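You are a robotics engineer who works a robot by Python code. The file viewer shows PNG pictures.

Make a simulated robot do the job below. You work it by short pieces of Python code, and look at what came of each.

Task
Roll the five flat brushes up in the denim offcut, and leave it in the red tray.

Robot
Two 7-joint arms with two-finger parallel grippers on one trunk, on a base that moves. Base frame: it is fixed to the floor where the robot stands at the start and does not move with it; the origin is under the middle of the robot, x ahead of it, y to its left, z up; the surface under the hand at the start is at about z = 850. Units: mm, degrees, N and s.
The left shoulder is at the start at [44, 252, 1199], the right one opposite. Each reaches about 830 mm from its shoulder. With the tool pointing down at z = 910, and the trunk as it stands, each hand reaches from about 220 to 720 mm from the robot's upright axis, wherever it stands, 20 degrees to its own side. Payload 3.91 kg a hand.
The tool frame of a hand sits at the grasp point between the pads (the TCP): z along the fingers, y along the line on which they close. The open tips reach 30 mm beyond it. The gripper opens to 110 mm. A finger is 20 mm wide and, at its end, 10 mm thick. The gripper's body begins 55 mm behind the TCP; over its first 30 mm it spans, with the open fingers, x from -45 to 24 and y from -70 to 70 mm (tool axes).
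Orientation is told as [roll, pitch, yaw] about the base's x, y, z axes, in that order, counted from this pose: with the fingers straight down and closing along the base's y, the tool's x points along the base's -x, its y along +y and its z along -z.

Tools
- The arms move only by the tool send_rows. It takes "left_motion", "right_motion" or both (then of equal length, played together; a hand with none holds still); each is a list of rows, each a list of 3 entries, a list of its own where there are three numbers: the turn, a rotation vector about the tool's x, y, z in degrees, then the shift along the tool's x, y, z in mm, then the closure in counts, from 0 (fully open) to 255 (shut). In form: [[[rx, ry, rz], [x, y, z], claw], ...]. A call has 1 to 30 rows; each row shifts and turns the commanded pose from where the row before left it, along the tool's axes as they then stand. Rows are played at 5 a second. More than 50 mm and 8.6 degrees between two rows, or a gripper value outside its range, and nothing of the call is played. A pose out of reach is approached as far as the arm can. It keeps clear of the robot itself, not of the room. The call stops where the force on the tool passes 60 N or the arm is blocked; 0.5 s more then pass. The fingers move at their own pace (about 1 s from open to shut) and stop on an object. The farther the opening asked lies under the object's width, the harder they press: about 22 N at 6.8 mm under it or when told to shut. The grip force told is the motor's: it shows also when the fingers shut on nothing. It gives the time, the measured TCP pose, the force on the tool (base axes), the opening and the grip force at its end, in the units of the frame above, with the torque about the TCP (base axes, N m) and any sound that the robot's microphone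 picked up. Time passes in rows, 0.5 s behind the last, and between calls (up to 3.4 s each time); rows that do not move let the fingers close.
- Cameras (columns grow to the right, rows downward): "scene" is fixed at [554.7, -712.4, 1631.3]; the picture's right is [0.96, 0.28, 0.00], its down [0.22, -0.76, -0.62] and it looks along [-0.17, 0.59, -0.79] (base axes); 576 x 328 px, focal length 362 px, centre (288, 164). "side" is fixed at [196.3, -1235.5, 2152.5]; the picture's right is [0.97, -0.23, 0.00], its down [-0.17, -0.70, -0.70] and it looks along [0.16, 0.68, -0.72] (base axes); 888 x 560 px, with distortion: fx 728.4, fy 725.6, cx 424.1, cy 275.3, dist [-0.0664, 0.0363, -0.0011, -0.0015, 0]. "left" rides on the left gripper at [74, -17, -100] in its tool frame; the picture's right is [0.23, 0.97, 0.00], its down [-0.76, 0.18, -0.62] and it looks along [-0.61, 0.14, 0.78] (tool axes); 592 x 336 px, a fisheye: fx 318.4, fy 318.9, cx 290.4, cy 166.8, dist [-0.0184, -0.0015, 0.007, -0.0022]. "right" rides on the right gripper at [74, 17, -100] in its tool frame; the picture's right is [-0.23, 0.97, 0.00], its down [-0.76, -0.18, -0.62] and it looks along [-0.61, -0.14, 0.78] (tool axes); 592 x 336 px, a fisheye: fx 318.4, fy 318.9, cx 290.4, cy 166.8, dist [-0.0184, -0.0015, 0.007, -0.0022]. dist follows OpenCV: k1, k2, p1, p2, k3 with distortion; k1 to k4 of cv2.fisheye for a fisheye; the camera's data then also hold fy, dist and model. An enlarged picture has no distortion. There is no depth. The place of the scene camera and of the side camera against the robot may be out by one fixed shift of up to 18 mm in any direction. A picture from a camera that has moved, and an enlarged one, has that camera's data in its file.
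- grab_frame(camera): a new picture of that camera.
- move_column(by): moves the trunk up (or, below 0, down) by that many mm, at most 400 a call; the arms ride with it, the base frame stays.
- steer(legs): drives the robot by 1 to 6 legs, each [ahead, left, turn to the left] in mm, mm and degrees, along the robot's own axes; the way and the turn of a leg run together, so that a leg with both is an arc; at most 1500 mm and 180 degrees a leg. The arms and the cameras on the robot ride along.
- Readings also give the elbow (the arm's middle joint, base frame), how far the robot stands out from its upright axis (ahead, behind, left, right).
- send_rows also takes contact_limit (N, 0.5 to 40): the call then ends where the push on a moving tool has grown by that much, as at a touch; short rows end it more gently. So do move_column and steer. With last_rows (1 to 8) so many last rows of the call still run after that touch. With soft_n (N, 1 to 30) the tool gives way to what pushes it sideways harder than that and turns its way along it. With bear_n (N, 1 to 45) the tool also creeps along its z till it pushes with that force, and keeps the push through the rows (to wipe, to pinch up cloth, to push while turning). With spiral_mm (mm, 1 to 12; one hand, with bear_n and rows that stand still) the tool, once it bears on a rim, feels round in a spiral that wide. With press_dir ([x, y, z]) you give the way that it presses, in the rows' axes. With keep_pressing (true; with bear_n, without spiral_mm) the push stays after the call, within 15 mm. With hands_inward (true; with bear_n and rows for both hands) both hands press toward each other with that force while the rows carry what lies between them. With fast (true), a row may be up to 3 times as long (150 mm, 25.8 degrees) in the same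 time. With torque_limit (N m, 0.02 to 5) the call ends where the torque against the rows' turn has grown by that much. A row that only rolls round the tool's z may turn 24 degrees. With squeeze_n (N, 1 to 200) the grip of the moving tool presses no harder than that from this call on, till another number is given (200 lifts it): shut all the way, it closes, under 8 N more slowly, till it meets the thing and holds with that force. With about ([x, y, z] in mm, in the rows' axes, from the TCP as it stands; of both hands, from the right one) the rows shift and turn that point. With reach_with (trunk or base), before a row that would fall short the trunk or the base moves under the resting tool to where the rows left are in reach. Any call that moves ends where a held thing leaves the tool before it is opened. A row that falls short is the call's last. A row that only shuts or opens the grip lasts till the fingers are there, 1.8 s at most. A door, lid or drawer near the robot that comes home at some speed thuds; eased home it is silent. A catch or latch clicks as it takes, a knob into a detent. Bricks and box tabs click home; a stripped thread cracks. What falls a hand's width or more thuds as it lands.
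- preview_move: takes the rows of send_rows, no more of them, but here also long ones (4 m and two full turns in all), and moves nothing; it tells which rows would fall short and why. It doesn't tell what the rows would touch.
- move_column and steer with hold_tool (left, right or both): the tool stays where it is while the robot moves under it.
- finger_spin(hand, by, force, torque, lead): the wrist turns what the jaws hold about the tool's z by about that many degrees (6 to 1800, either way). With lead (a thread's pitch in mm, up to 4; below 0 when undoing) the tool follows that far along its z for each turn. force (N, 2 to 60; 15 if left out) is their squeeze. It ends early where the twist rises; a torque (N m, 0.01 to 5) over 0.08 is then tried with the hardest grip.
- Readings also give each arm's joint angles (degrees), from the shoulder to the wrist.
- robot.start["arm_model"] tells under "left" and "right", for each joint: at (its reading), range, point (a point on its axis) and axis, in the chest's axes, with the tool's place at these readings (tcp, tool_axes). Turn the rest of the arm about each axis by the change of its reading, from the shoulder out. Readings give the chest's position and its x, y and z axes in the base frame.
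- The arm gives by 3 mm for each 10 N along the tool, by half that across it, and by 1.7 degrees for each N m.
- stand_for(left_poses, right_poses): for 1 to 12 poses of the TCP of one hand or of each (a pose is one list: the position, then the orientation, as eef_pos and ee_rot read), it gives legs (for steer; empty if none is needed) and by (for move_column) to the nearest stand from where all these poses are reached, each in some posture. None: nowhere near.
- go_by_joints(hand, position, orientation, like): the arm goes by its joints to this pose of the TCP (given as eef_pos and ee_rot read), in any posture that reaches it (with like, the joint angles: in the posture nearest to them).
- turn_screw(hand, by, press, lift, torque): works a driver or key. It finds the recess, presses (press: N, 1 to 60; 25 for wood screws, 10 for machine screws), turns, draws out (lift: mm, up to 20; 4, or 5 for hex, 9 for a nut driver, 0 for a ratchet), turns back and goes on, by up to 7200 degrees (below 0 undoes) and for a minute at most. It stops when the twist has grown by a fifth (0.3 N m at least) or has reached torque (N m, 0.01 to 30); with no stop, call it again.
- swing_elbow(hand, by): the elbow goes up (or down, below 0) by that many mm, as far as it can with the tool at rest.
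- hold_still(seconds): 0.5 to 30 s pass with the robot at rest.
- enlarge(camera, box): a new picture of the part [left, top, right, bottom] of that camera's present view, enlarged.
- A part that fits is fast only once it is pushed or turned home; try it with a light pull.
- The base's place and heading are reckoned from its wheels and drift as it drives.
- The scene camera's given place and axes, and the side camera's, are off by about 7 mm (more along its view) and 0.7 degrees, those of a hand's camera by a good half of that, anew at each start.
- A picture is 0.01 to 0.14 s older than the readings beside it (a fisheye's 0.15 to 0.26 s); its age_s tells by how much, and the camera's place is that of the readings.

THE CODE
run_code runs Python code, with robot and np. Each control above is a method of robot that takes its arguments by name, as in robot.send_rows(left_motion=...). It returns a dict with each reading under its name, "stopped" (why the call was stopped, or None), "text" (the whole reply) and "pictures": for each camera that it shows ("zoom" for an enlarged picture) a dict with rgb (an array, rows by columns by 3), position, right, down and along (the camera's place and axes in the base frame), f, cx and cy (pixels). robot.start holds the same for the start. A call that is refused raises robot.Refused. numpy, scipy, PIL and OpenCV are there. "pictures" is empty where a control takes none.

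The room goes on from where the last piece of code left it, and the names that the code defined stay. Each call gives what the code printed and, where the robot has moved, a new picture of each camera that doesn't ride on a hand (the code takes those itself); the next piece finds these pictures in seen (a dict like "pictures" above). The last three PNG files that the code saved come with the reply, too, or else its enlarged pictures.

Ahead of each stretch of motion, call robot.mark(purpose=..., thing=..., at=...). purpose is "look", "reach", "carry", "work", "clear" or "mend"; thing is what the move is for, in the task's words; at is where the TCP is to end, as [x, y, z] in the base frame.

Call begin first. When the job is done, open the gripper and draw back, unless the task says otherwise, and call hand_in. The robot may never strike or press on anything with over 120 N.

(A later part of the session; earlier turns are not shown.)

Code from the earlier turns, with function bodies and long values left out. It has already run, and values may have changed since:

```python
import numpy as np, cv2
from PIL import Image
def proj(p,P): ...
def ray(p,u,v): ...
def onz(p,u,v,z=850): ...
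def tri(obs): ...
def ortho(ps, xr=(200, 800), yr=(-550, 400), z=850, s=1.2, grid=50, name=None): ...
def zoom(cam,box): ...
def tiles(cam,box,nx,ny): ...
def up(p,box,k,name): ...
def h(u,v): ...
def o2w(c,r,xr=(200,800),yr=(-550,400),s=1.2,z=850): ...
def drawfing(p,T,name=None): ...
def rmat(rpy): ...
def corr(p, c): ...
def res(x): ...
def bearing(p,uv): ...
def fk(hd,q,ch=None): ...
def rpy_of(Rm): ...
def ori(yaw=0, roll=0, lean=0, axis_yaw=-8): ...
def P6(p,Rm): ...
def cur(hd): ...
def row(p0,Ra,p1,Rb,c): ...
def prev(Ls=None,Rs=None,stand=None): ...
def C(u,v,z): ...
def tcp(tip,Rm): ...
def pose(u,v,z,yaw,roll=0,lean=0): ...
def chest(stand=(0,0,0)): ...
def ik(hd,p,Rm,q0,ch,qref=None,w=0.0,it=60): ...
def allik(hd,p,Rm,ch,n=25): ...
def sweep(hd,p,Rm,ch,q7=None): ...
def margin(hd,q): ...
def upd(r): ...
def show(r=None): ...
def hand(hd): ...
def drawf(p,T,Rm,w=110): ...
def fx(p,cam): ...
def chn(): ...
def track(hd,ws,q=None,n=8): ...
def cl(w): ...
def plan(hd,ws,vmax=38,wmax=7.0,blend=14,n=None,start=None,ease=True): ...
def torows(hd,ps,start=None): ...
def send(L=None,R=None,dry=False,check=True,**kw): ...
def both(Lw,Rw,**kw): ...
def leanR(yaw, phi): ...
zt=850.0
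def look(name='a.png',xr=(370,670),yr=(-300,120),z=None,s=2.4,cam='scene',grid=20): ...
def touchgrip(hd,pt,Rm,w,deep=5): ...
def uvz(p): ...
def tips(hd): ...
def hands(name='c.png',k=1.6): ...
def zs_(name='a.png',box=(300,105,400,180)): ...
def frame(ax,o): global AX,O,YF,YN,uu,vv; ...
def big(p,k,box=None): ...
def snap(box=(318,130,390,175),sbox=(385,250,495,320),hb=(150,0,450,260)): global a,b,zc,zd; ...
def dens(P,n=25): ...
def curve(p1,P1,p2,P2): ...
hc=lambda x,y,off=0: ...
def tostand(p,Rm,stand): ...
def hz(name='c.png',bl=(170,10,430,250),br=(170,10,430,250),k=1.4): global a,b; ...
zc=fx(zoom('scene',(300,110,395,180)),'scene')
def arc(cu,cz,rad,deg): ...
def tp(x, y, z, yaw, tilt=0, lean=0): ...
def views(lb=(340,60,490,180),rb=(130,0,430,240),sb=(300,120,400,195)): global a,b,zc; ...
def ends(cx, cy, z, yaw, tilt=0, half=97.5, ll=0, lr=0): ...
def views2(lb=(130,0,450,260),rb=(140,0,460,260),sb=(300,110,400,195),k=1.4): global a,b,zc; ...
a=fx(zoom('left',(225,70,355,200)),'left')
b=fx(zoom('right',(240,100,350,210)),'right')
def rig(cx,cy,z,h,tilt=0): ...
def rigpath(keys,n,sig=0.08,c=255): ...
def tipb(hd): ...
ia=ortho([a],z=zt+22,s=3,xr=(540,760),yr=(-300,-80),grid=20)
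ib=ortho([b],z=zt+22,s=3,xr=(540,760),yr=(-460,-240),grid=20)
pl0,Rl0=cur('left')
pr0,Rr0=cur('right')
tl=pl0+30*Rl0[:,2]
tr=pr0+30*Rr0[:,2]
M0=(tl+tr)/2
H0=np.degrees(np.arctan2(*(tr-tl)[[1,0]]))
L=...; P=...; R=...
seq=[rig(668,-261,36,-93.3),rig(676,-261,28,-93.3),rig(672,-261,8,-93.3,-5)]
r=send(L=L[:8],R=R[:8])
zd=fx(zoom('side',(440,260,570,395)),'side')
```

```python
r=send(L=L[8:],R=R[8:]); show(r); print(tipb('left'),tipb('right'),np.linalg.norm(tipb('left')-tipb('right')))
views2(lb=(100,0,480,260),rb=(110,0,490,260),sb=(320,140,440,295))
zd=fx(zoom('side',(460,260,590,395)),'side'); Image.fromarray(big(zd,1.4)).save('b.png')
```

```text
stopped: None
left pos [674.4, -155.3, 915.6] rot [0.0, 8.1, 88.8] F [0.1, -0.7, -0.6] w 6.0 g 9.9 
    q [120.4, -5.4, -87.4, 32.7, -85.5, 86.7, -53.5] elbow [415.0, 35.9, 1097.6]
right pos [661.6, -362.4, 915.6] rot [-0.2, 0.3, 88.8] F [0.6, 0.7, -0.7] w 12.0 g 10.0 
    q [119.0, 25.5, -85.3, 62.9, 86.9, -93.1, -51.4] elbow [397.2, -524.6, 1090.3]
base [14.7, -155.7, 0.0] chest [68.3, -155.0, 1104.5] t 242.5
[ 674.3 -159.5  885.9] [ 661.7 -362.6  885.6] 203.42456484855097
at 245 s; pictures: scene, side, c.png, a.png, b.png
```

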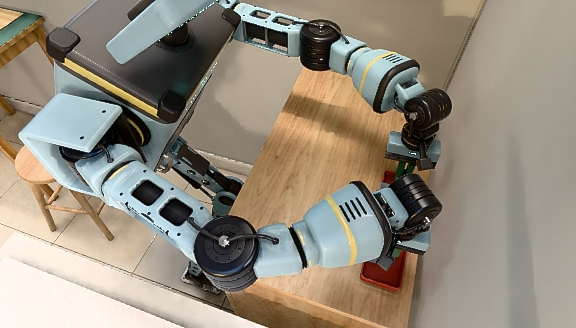

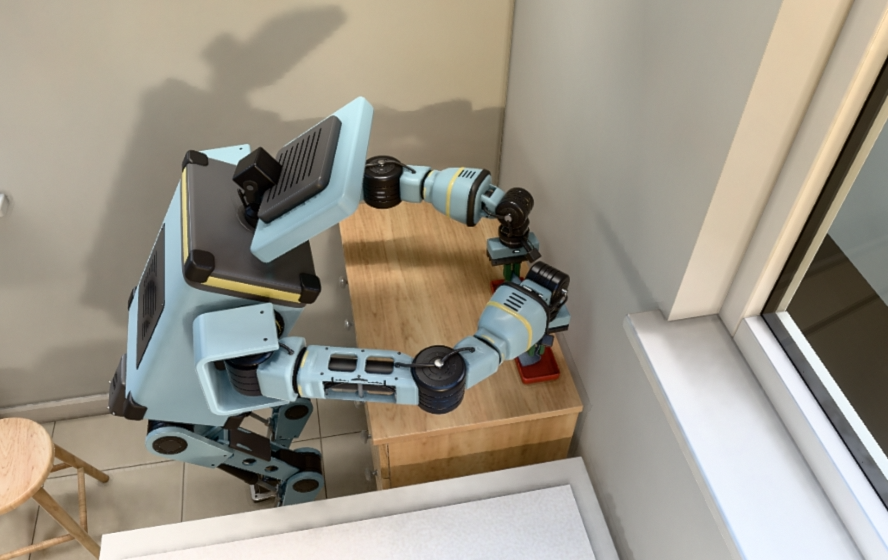

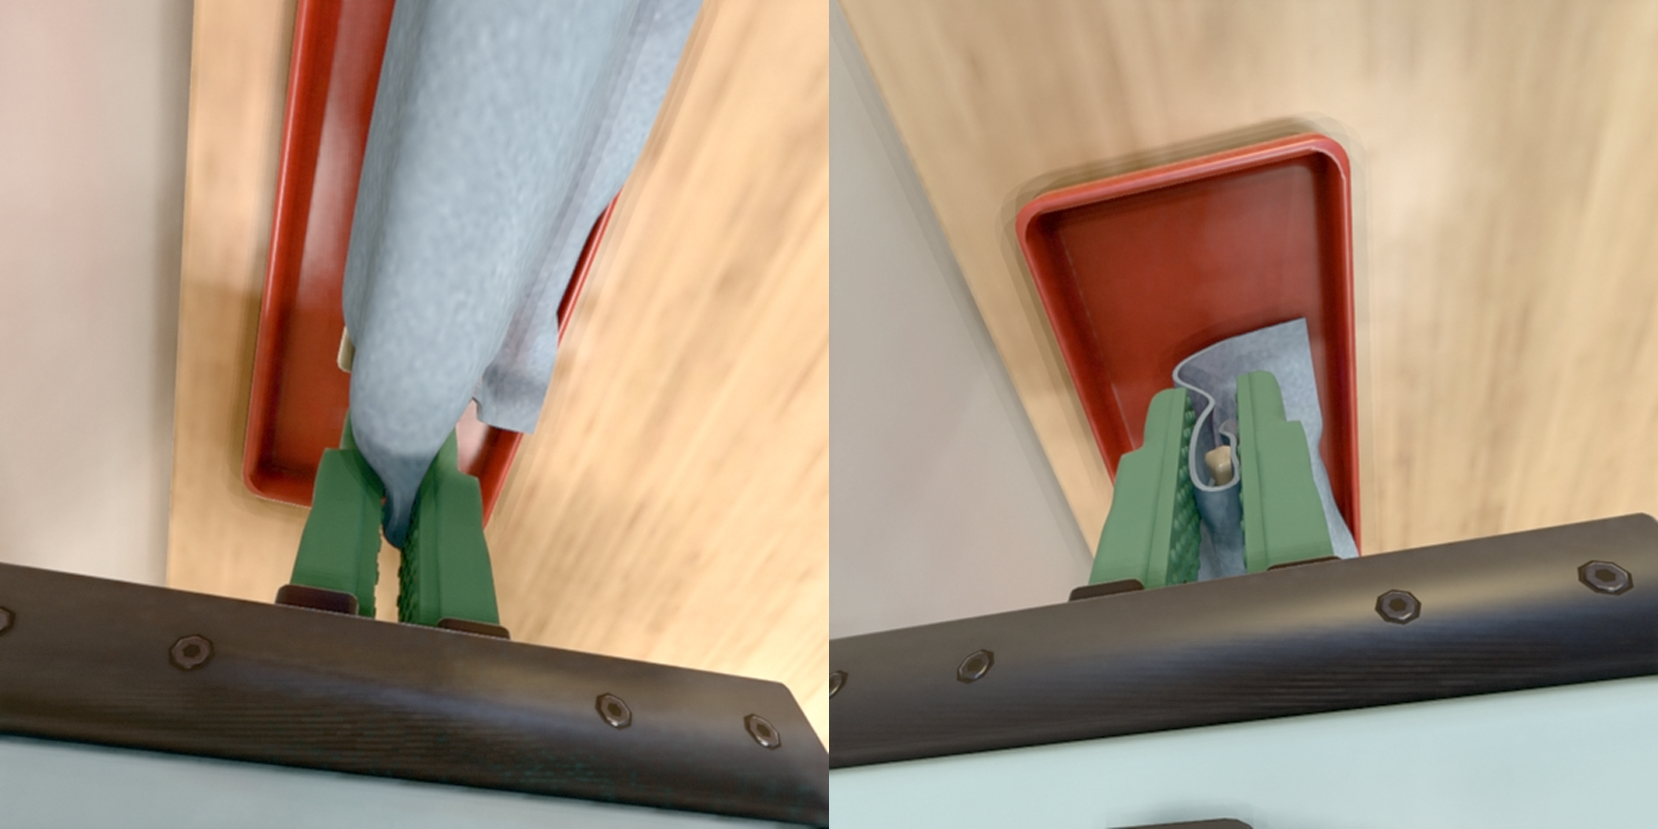

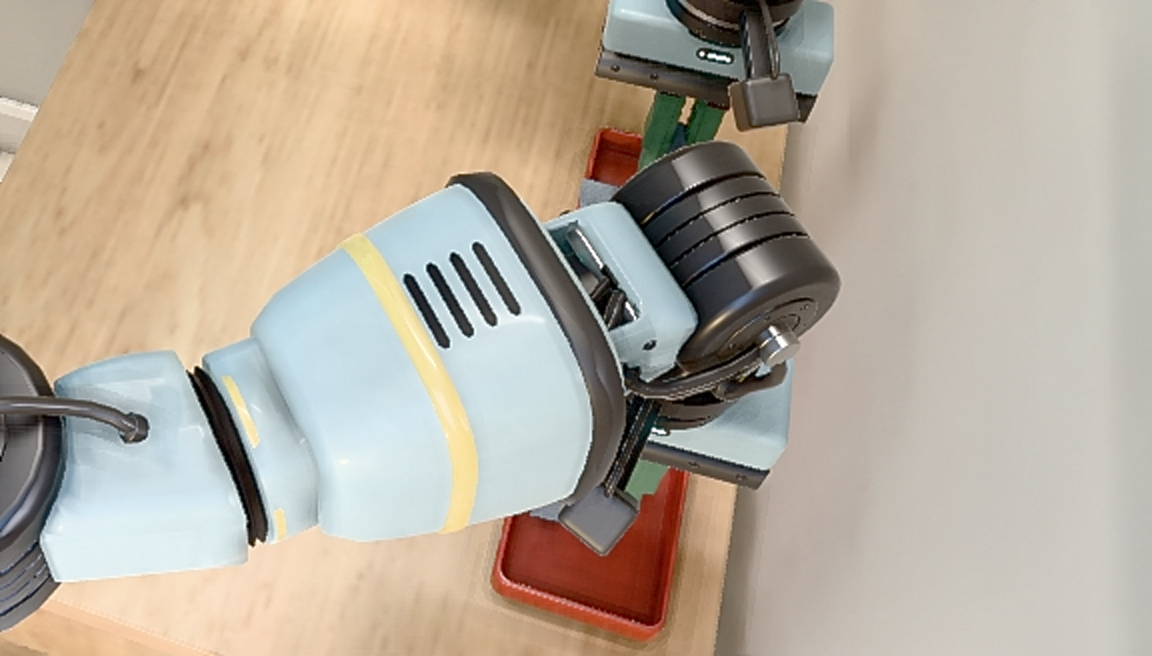

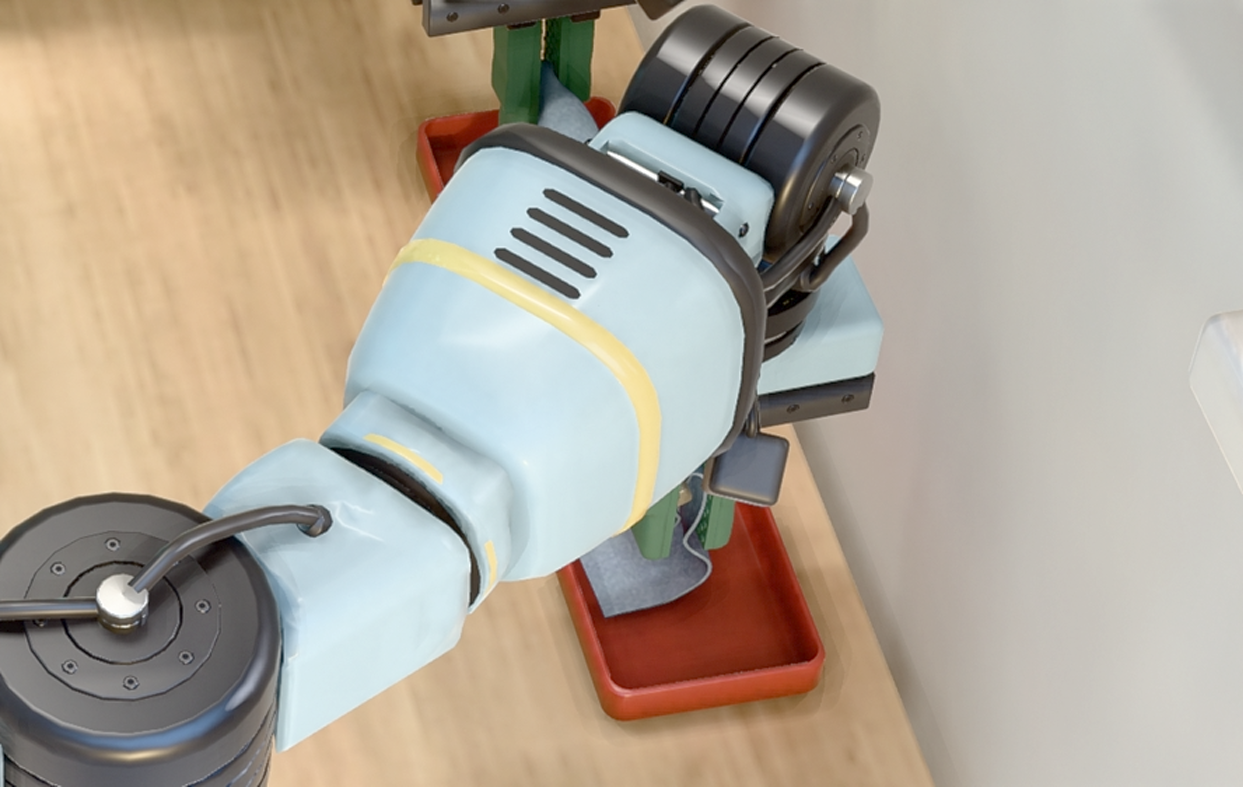

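```python
L,R,P=rigpath([(668,-261,36,-93.3,0),(677,-261,30,-93.3,-4),(678,-261,22,-93.3,-6),(677,-261,13,-93.3,-7)],8,sig=0.05)
r=send(L=L,R=R); show(r); print(tipb('left'),tipb('right'),np.linalg.norm(tipb('left')-tipb('right')))
views2(lb=(100,0,480,260),rb=(110,0,490,260),sb=(320,140,440,295))
zd=fx(zoom('side',(460,260,590,395)),'side'); Image.fromarray(big(zd,1.4)).save('b.png')
```

```text
stopped: None
left pos [679.9, -155.3, 892.8] rot [-7.3, 8.5, 87.0] F [-0.2, 2.3, 0.1] w 6.0 g 10.0 
    q [118.4, 0.3, -89.5, 45.3, -90.1, 77.9, -47.6] elbow [416.0, 69.4, 1082.3]
right pos [667.9, -358.6, 895.7] rot [-7.2, 0.3, 88.6] F [0.1, -3.7, -0.3] w 12.0 g 9.8 
    q [116.7, 28.3, -85.8, 69.6, 81.2, -86.2, -47.2] elbow [392.4, -536.7, 1076.6]
base [14.7, -155.6, 0.0] chest [68.3, -154.8, 1104.5] t 249.6
[ 683.5 -159.9  863.4] [ 671.7 -358.8  865.9] 199.32326583938053
at 250 s; pictures: scene, side, c.png, a.png, b.png
```

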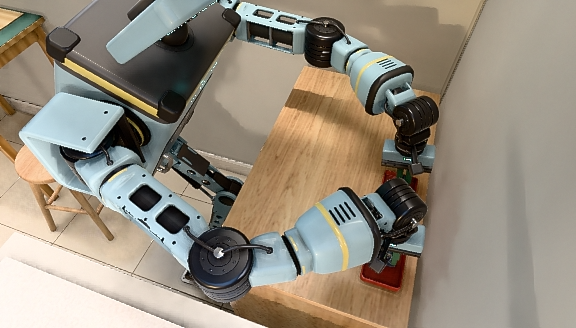

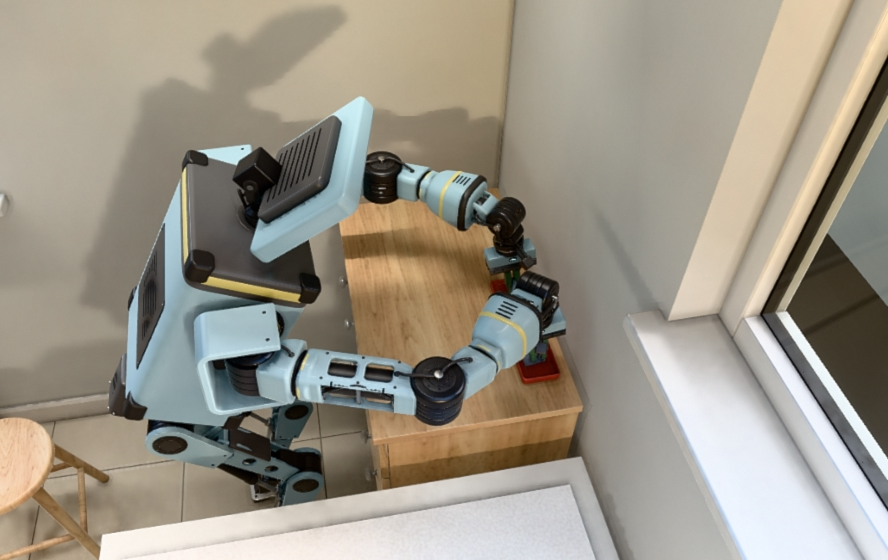

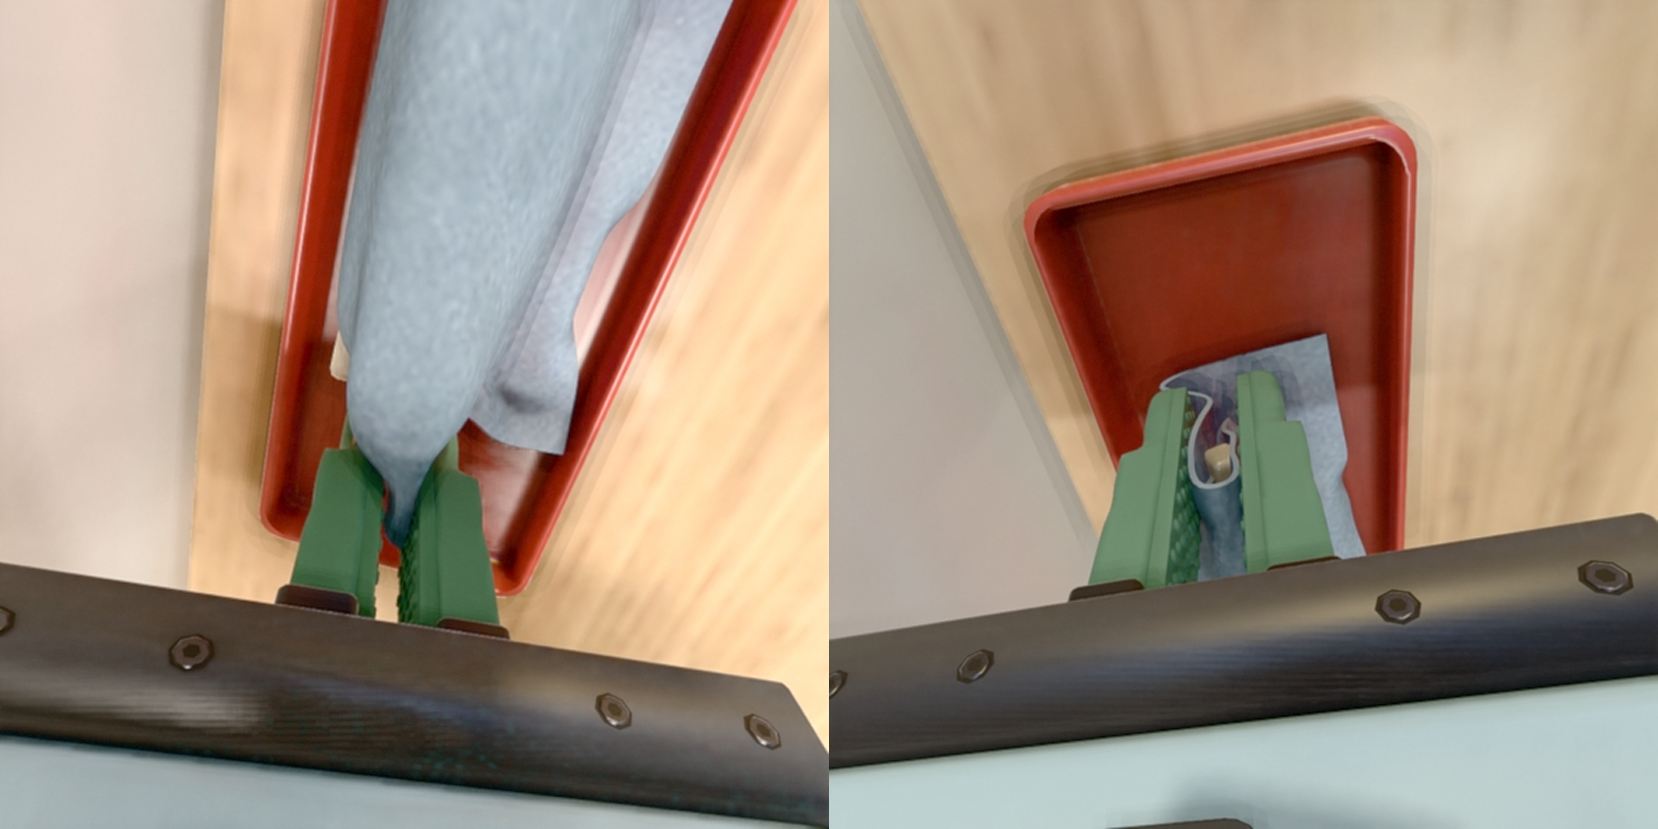

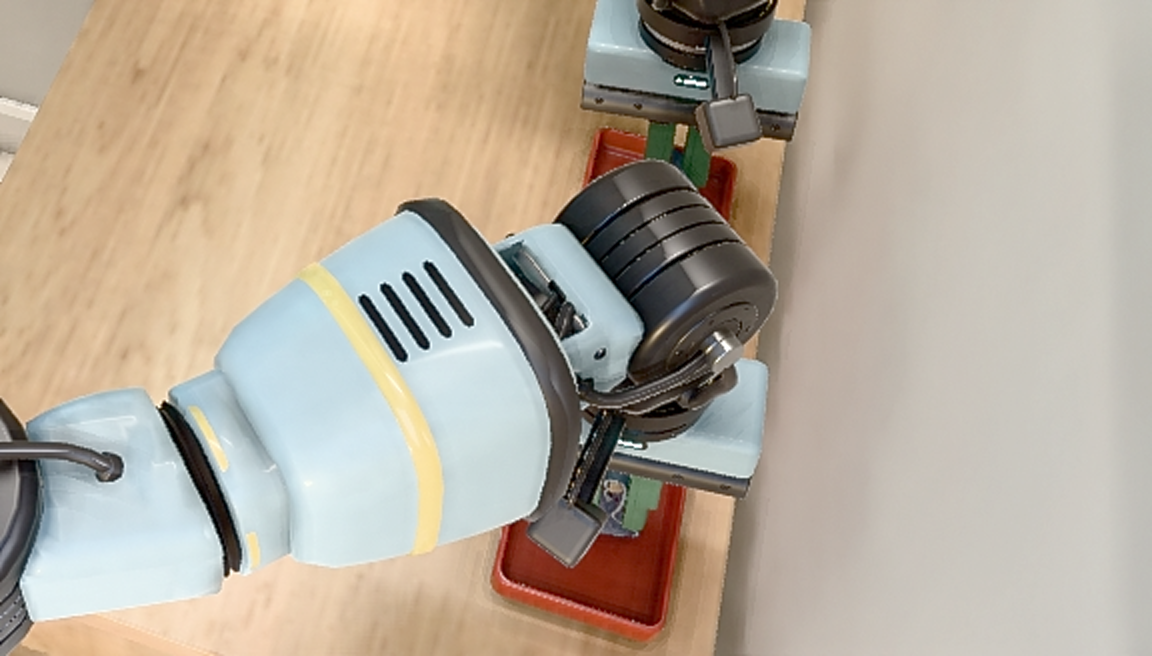

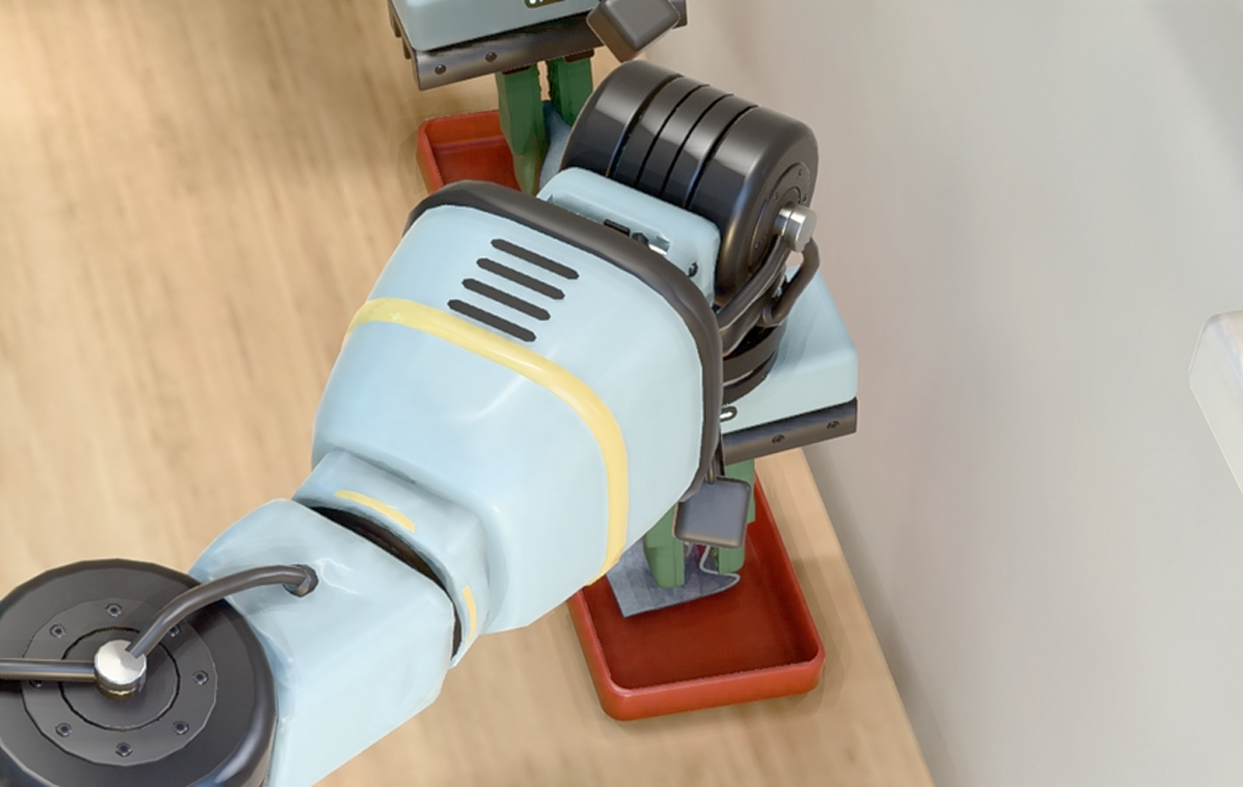

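```python
L,R,P=rigpath([(677.5,-259.5,14.5,-93.3,-7),(674,-260,12.5,-93.3,-16)],4,sig=0.05)
L=[(p+[0,0.4*(i+1),0],Rm,c) for i,(p,Rm,c) in enumerate(L)]; R=[(p+[0,-0.4*(i+1),0],Rm,c) for i,(p,Rm,c) in enumerate(R)]
r=send(L=L,R=R); show(r); print(tipb('left'),tipb('right'))
if r['stopped'] is None:
    pl,Rl=cur('left');pr,Rr=cur('right'); c1,c2=cl(28),cl(32)
    robot.mark(purpose='clear',thing='roll of brushes in the denim offcut',at=[float(x) for x in pr+[-15,-15,75]])
    L=[(pl,Rl,c1)]*2+[(pl+d,Rl,c1) for d in ([-1,2,4],[-3,5,14],[-7,9,32],[-11,12,54],[-14,14,68],[-15,15,75])]
    R=[(pr,Rr,c2)]*2+[(pr+d,Rr,c2) for d in ([-1,-2,4],[-3,-5,14],[-7,-9,32],[-11,-12,54],[-14,-14,68],[-15,-15,75])]
    r=send(L=L,R=R,squeeze_n=200); show(r); print(tipb('left'),tipb('right'))
views2(lb=(100,0,480,260),rb=(110,0,490,260),sb=(320,140,440,295))
zd=fx(zoom('side',(460,260,590,395)),'side'); Image.fromarray(big(zd,1.4)).save('b.png')
```

```text
stopped: None
left pos [671.8, -157.0, 888.7] rot [-16.5, 8.4, 86.4] F [0.4, 1.0, -0.6] w 6.0 g 10.1 
    q [119.2, 6.8, -93.4, 62.0, -97.3, 69.9, -35.7] elbow [418.0, 107.2, 1088.5]
right pos [660.4, -361.7, 892.2] rot [-16.3, 0.5, 88.8] F [-0.3, -0.1, 0.4] w 12.0 g 9.7 
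    q [117.1, 33.8, -89.0, 82.0, 74.7, -79.0, -39.2] elbow [379.7, -567.7, 1081.5]
base [14.8, -155.6, 0.0] chest [69.7, -156.1, 1104.9] t 251.2
[ 680.  -161.7  860.2] [ 668.8 -362.1  863.4]
stopped: None
left pos [655.7, -141.2, 962.8] rot [-16.5, 8.4, 86.4] F [-0.3, 0.1, -0.3] w 28.1 g 0.0 
    q [125.5, 11.4, -90.3, 69.5, -94.1, 76.4, -33.6] elbow [419.5, 135.0, 1126.9]
right pos [644.9, -377.2, 966.2] rot [-16.3, 0.5, 88.8] F [0.4, -0.2, -0.5] w 32.6 g 0.1 
    q [122.7, 37.4, -84.8, 86.3, 78.8, -86.8, -40.0] elbow [366.7, -583.4, 1111.4]
base [14.7, -155.6, 0.0] chest [69.6, -156.1, 1104.9] t 253.4
[ 663.9 -145.9  934.3] [ 653.3 -377.6  937.4]
at 253 s; pictures: scene, side, c.png, a.png, b.png
```

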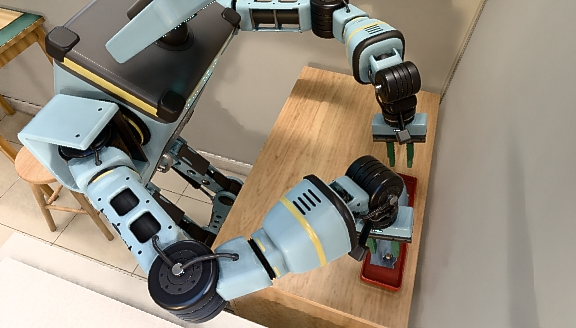

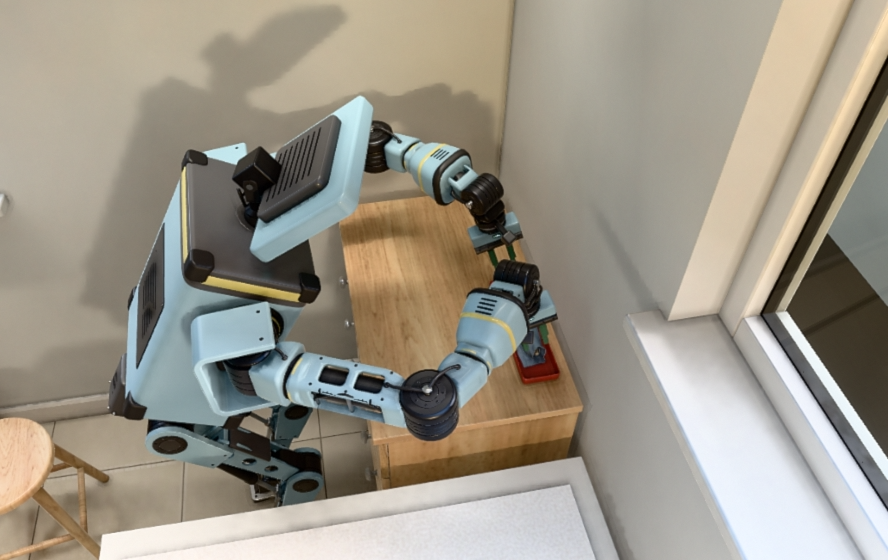

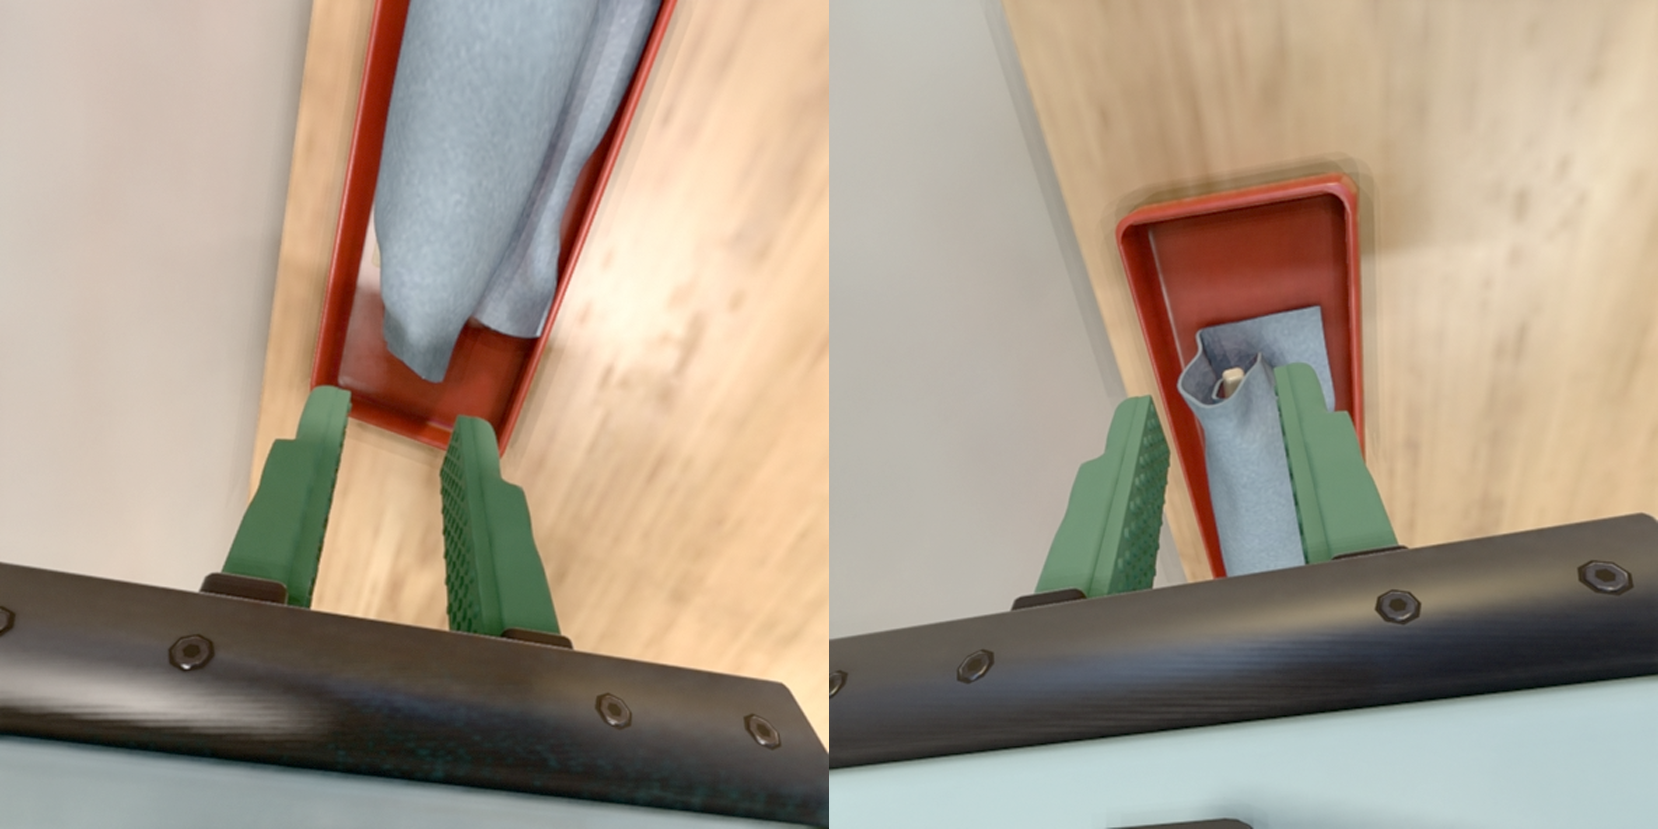

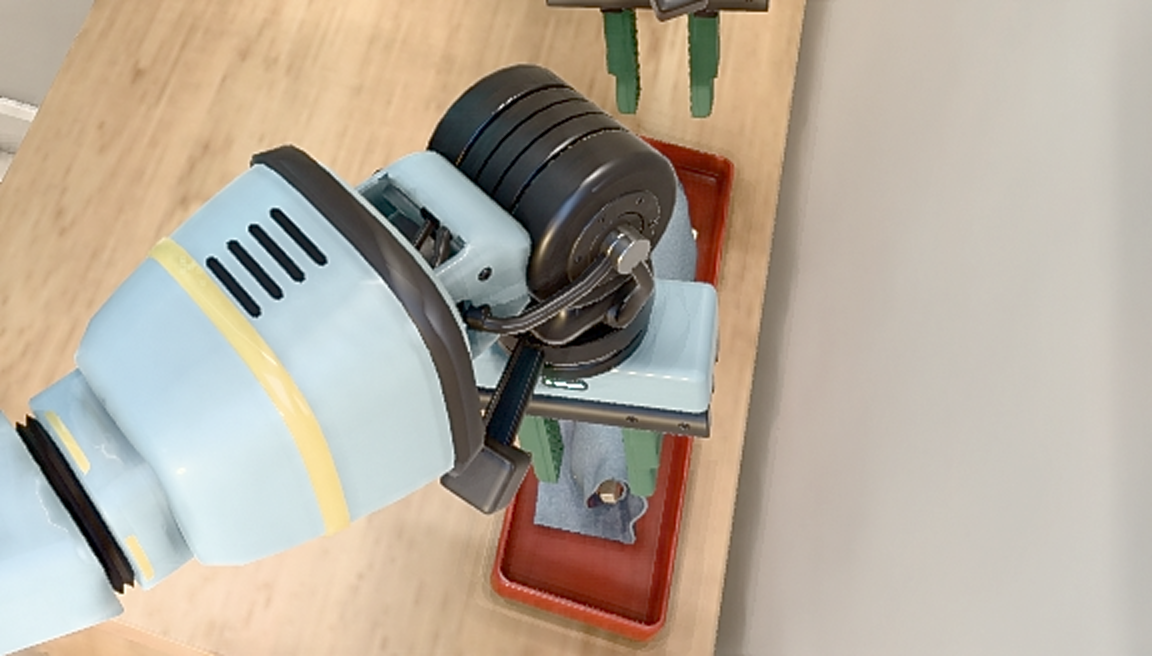

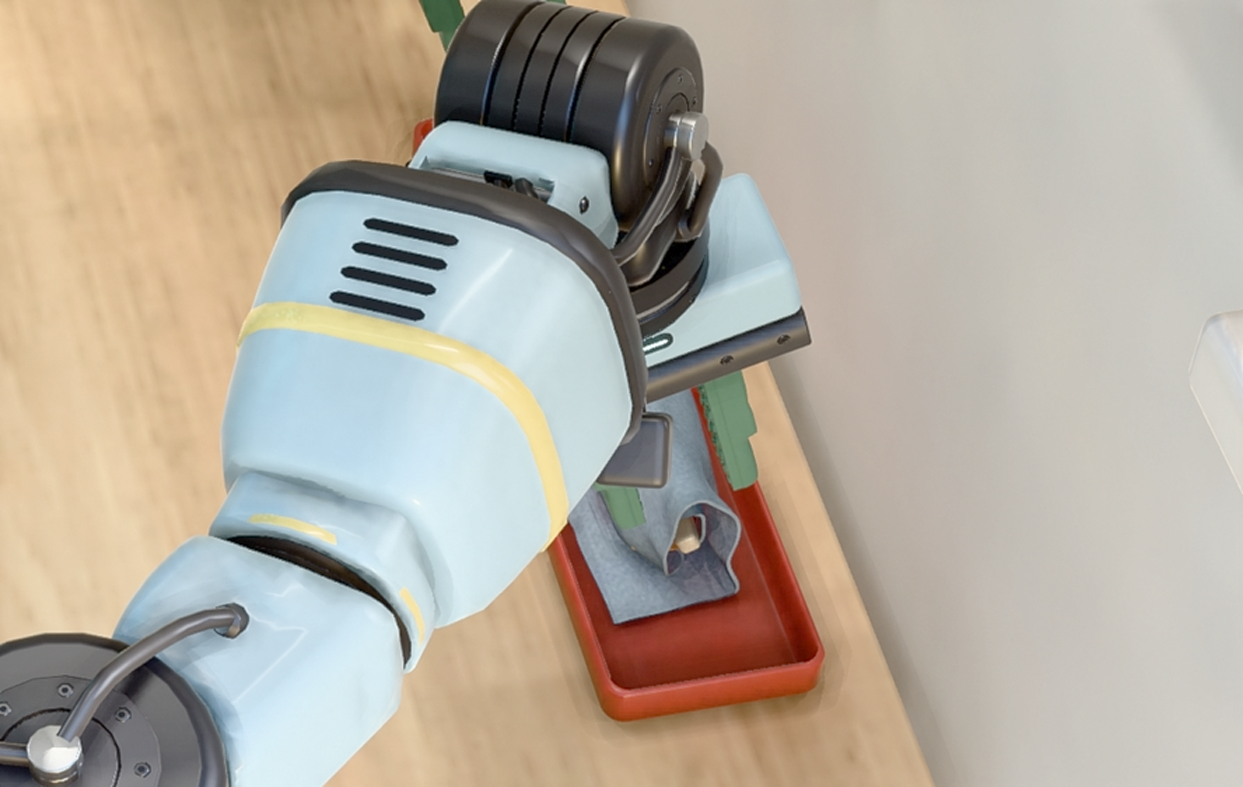

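```python
a=fx(zoom('left',(240,0,400,175)),'left'); b=fx(zoom('right',(262,95,362,205)),'right')
ia,ib=big(a,1.5),big(b,1.5); Image.fromarray(np.hstack([ia,ib])).save('c.png')
zd=fx(zoom('side',(515,335,561,378)),'side'); Image.fromarray(big(zd,1.4)).save('b.png')
pa=fx(zoom('left',(200,0,440,240)),'left'); pb=fx(zoom('right',(200,30,440,270)),'right')
i1=ortho([pa],z=zt+15,s=5,xr=(605,730),yr=(-270,-110),grid=10); i2=ortho([pb],z=zt+15,s=5,xr=(605,730),yr=(-420,-230),grid=10)
Image.fromarray(np.hstack([i1,i2])).save('a.png')
```

```text
at 253 s; pictures: c.png, b.png, a.png
```

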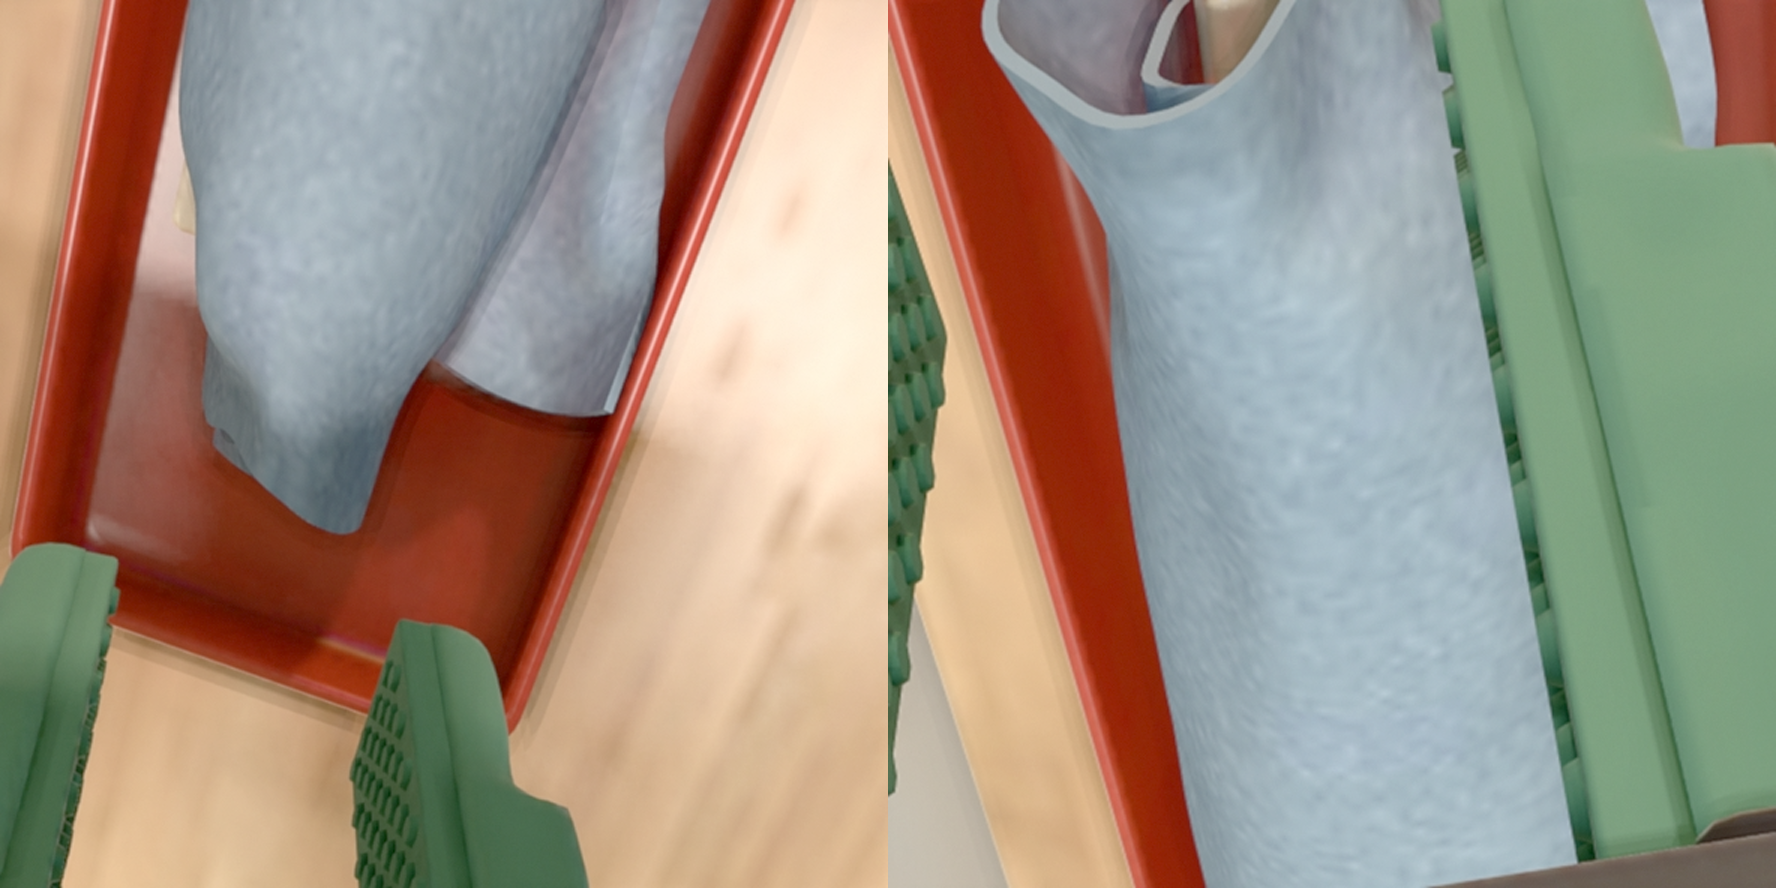

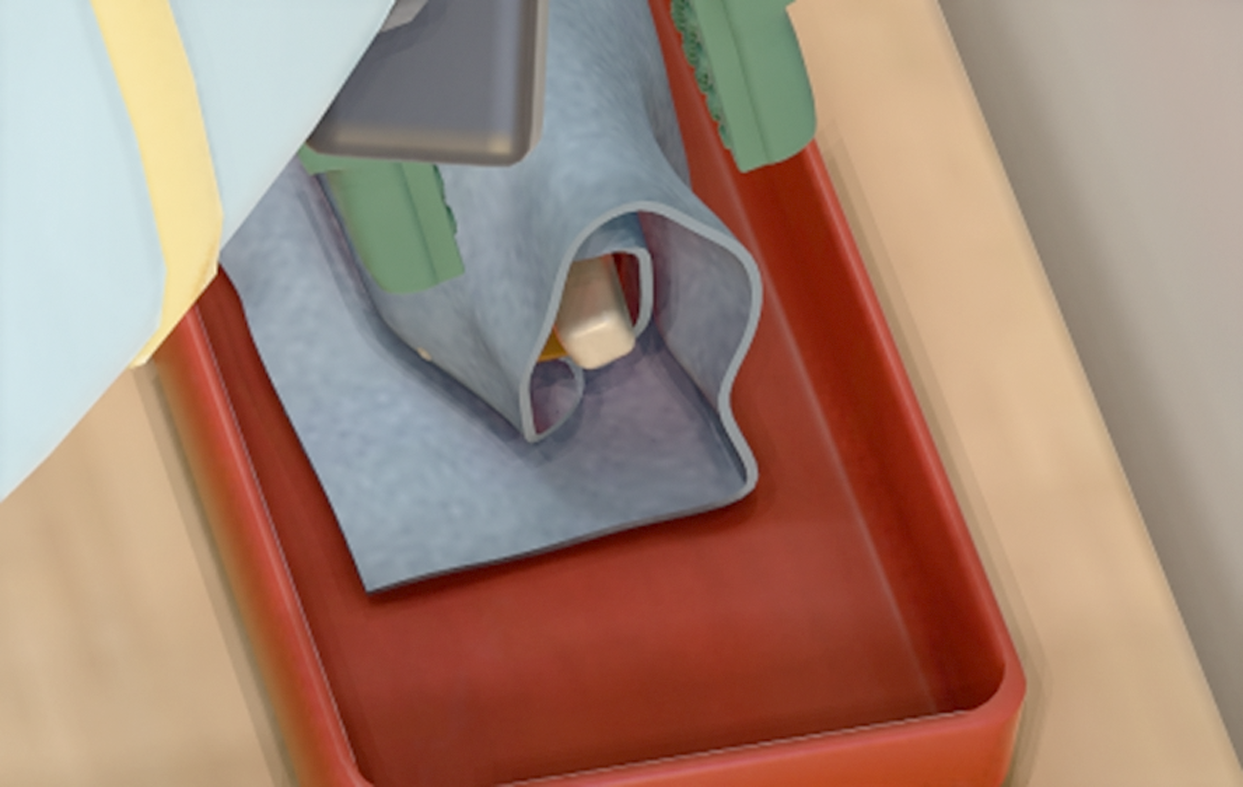

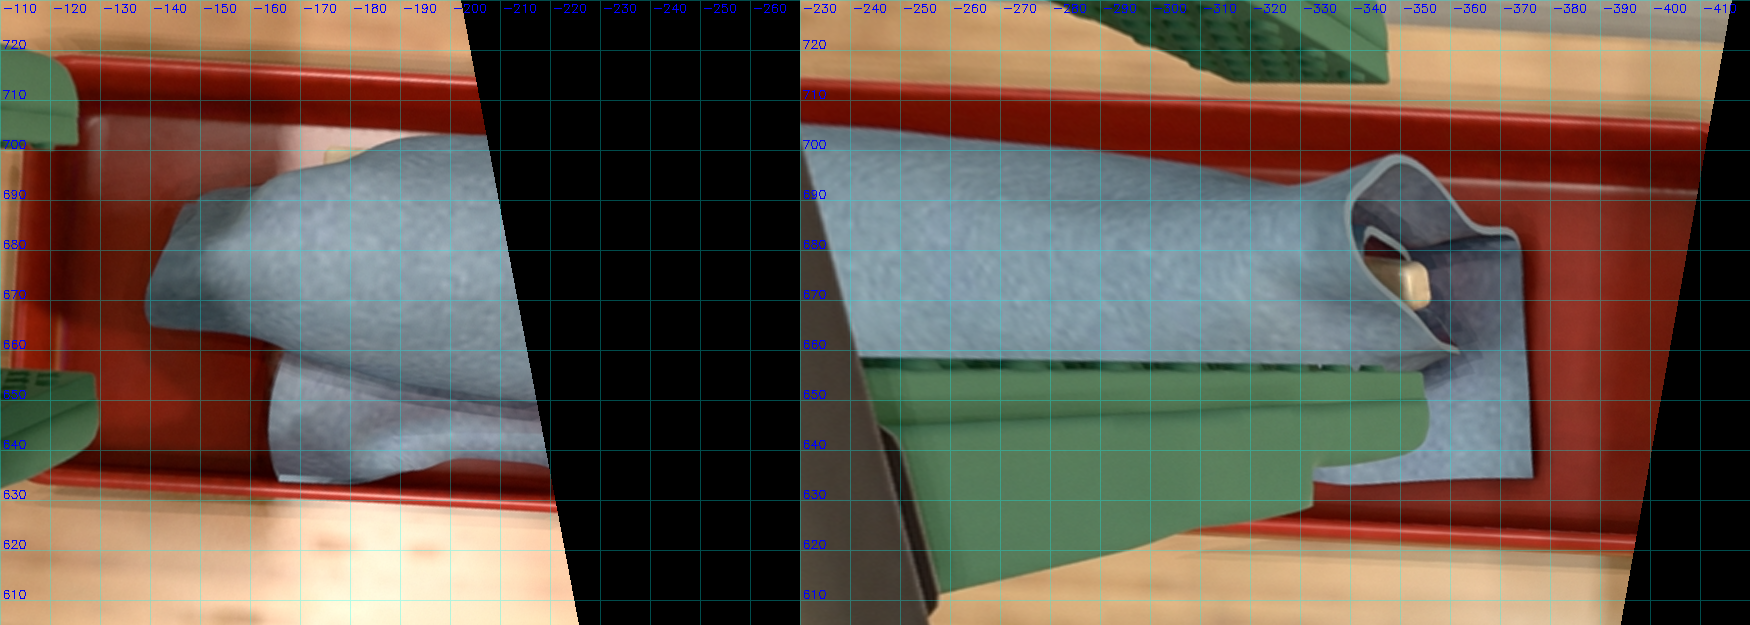

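```python
pl,Rl=cur('left');pr,Rr=cur('right')
Lw=[(np.array([545,-100,1020.]),Rl,0)]; Rw=[(np.array([520,-360,1020.]),Rr,0)]
track('left',Lw);track('right',Rw)
L,R=both(Lw,Rw,vmax=30)
robot.mark(purpose='clear',thing='roll of brushes in the denim offcut',at=[520.,-360.,1020.])
r=send(L=L,R=R); show(r)
zc=fx(zoom('scene',(345,160,435,300)),'scene'); Image.fromarray(big(zc,2.2)).save('a.png')
zd=fx(zoom('side',(480,270,575,390)),'side'); Image.fromarray(big(zd,1.6)).save('b.png')
_=look('c.png',xr=(590,760),yr=(-440,-90),s=4,z=zt+22)
```

```text
[ 545. -100. 1020.] err 0.0 [132.3  26.6 -87.2 101.6 -90.8  83.  -16.4] elbow [ 389.9  218.6 1162.4]
   [ 520. -360. 1020.] err 0.0 [128.3  46.4 -80.7 114.5  86.  -96.2 -21.5] elbow [ 335.3 -628.4 1135.7]
stopped: None
left pos [546.3, -98.9, 1019.9] rot [-16.4, 8.2, 86.3] F [-0.3, 0.0, -0.1] w 109.9 g 0.1 
    q [133.4, 26.4, -87.8, 100.7, -89.9, 82.8, -17.3] elbow [386.9, 221.4, 1161.1]
right pos [517.8, -357.6, 1019.6] rot [-16.5, 1.0, 88.7] F [-0.2, -0.3, -0.1] w 109.9 g 0.1 
    q [129.2, 46.2, -81.1, 114.5, 86.1, -96.3, -21.1] elbow [336.2, -626.7, 1133.8]
base [14.7, -155.6, 0.0] chest [69.3, -155.8, 1102.4] t 255.2
at 255 s; pictures: scene, side, a.png, b.png, c.png
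```

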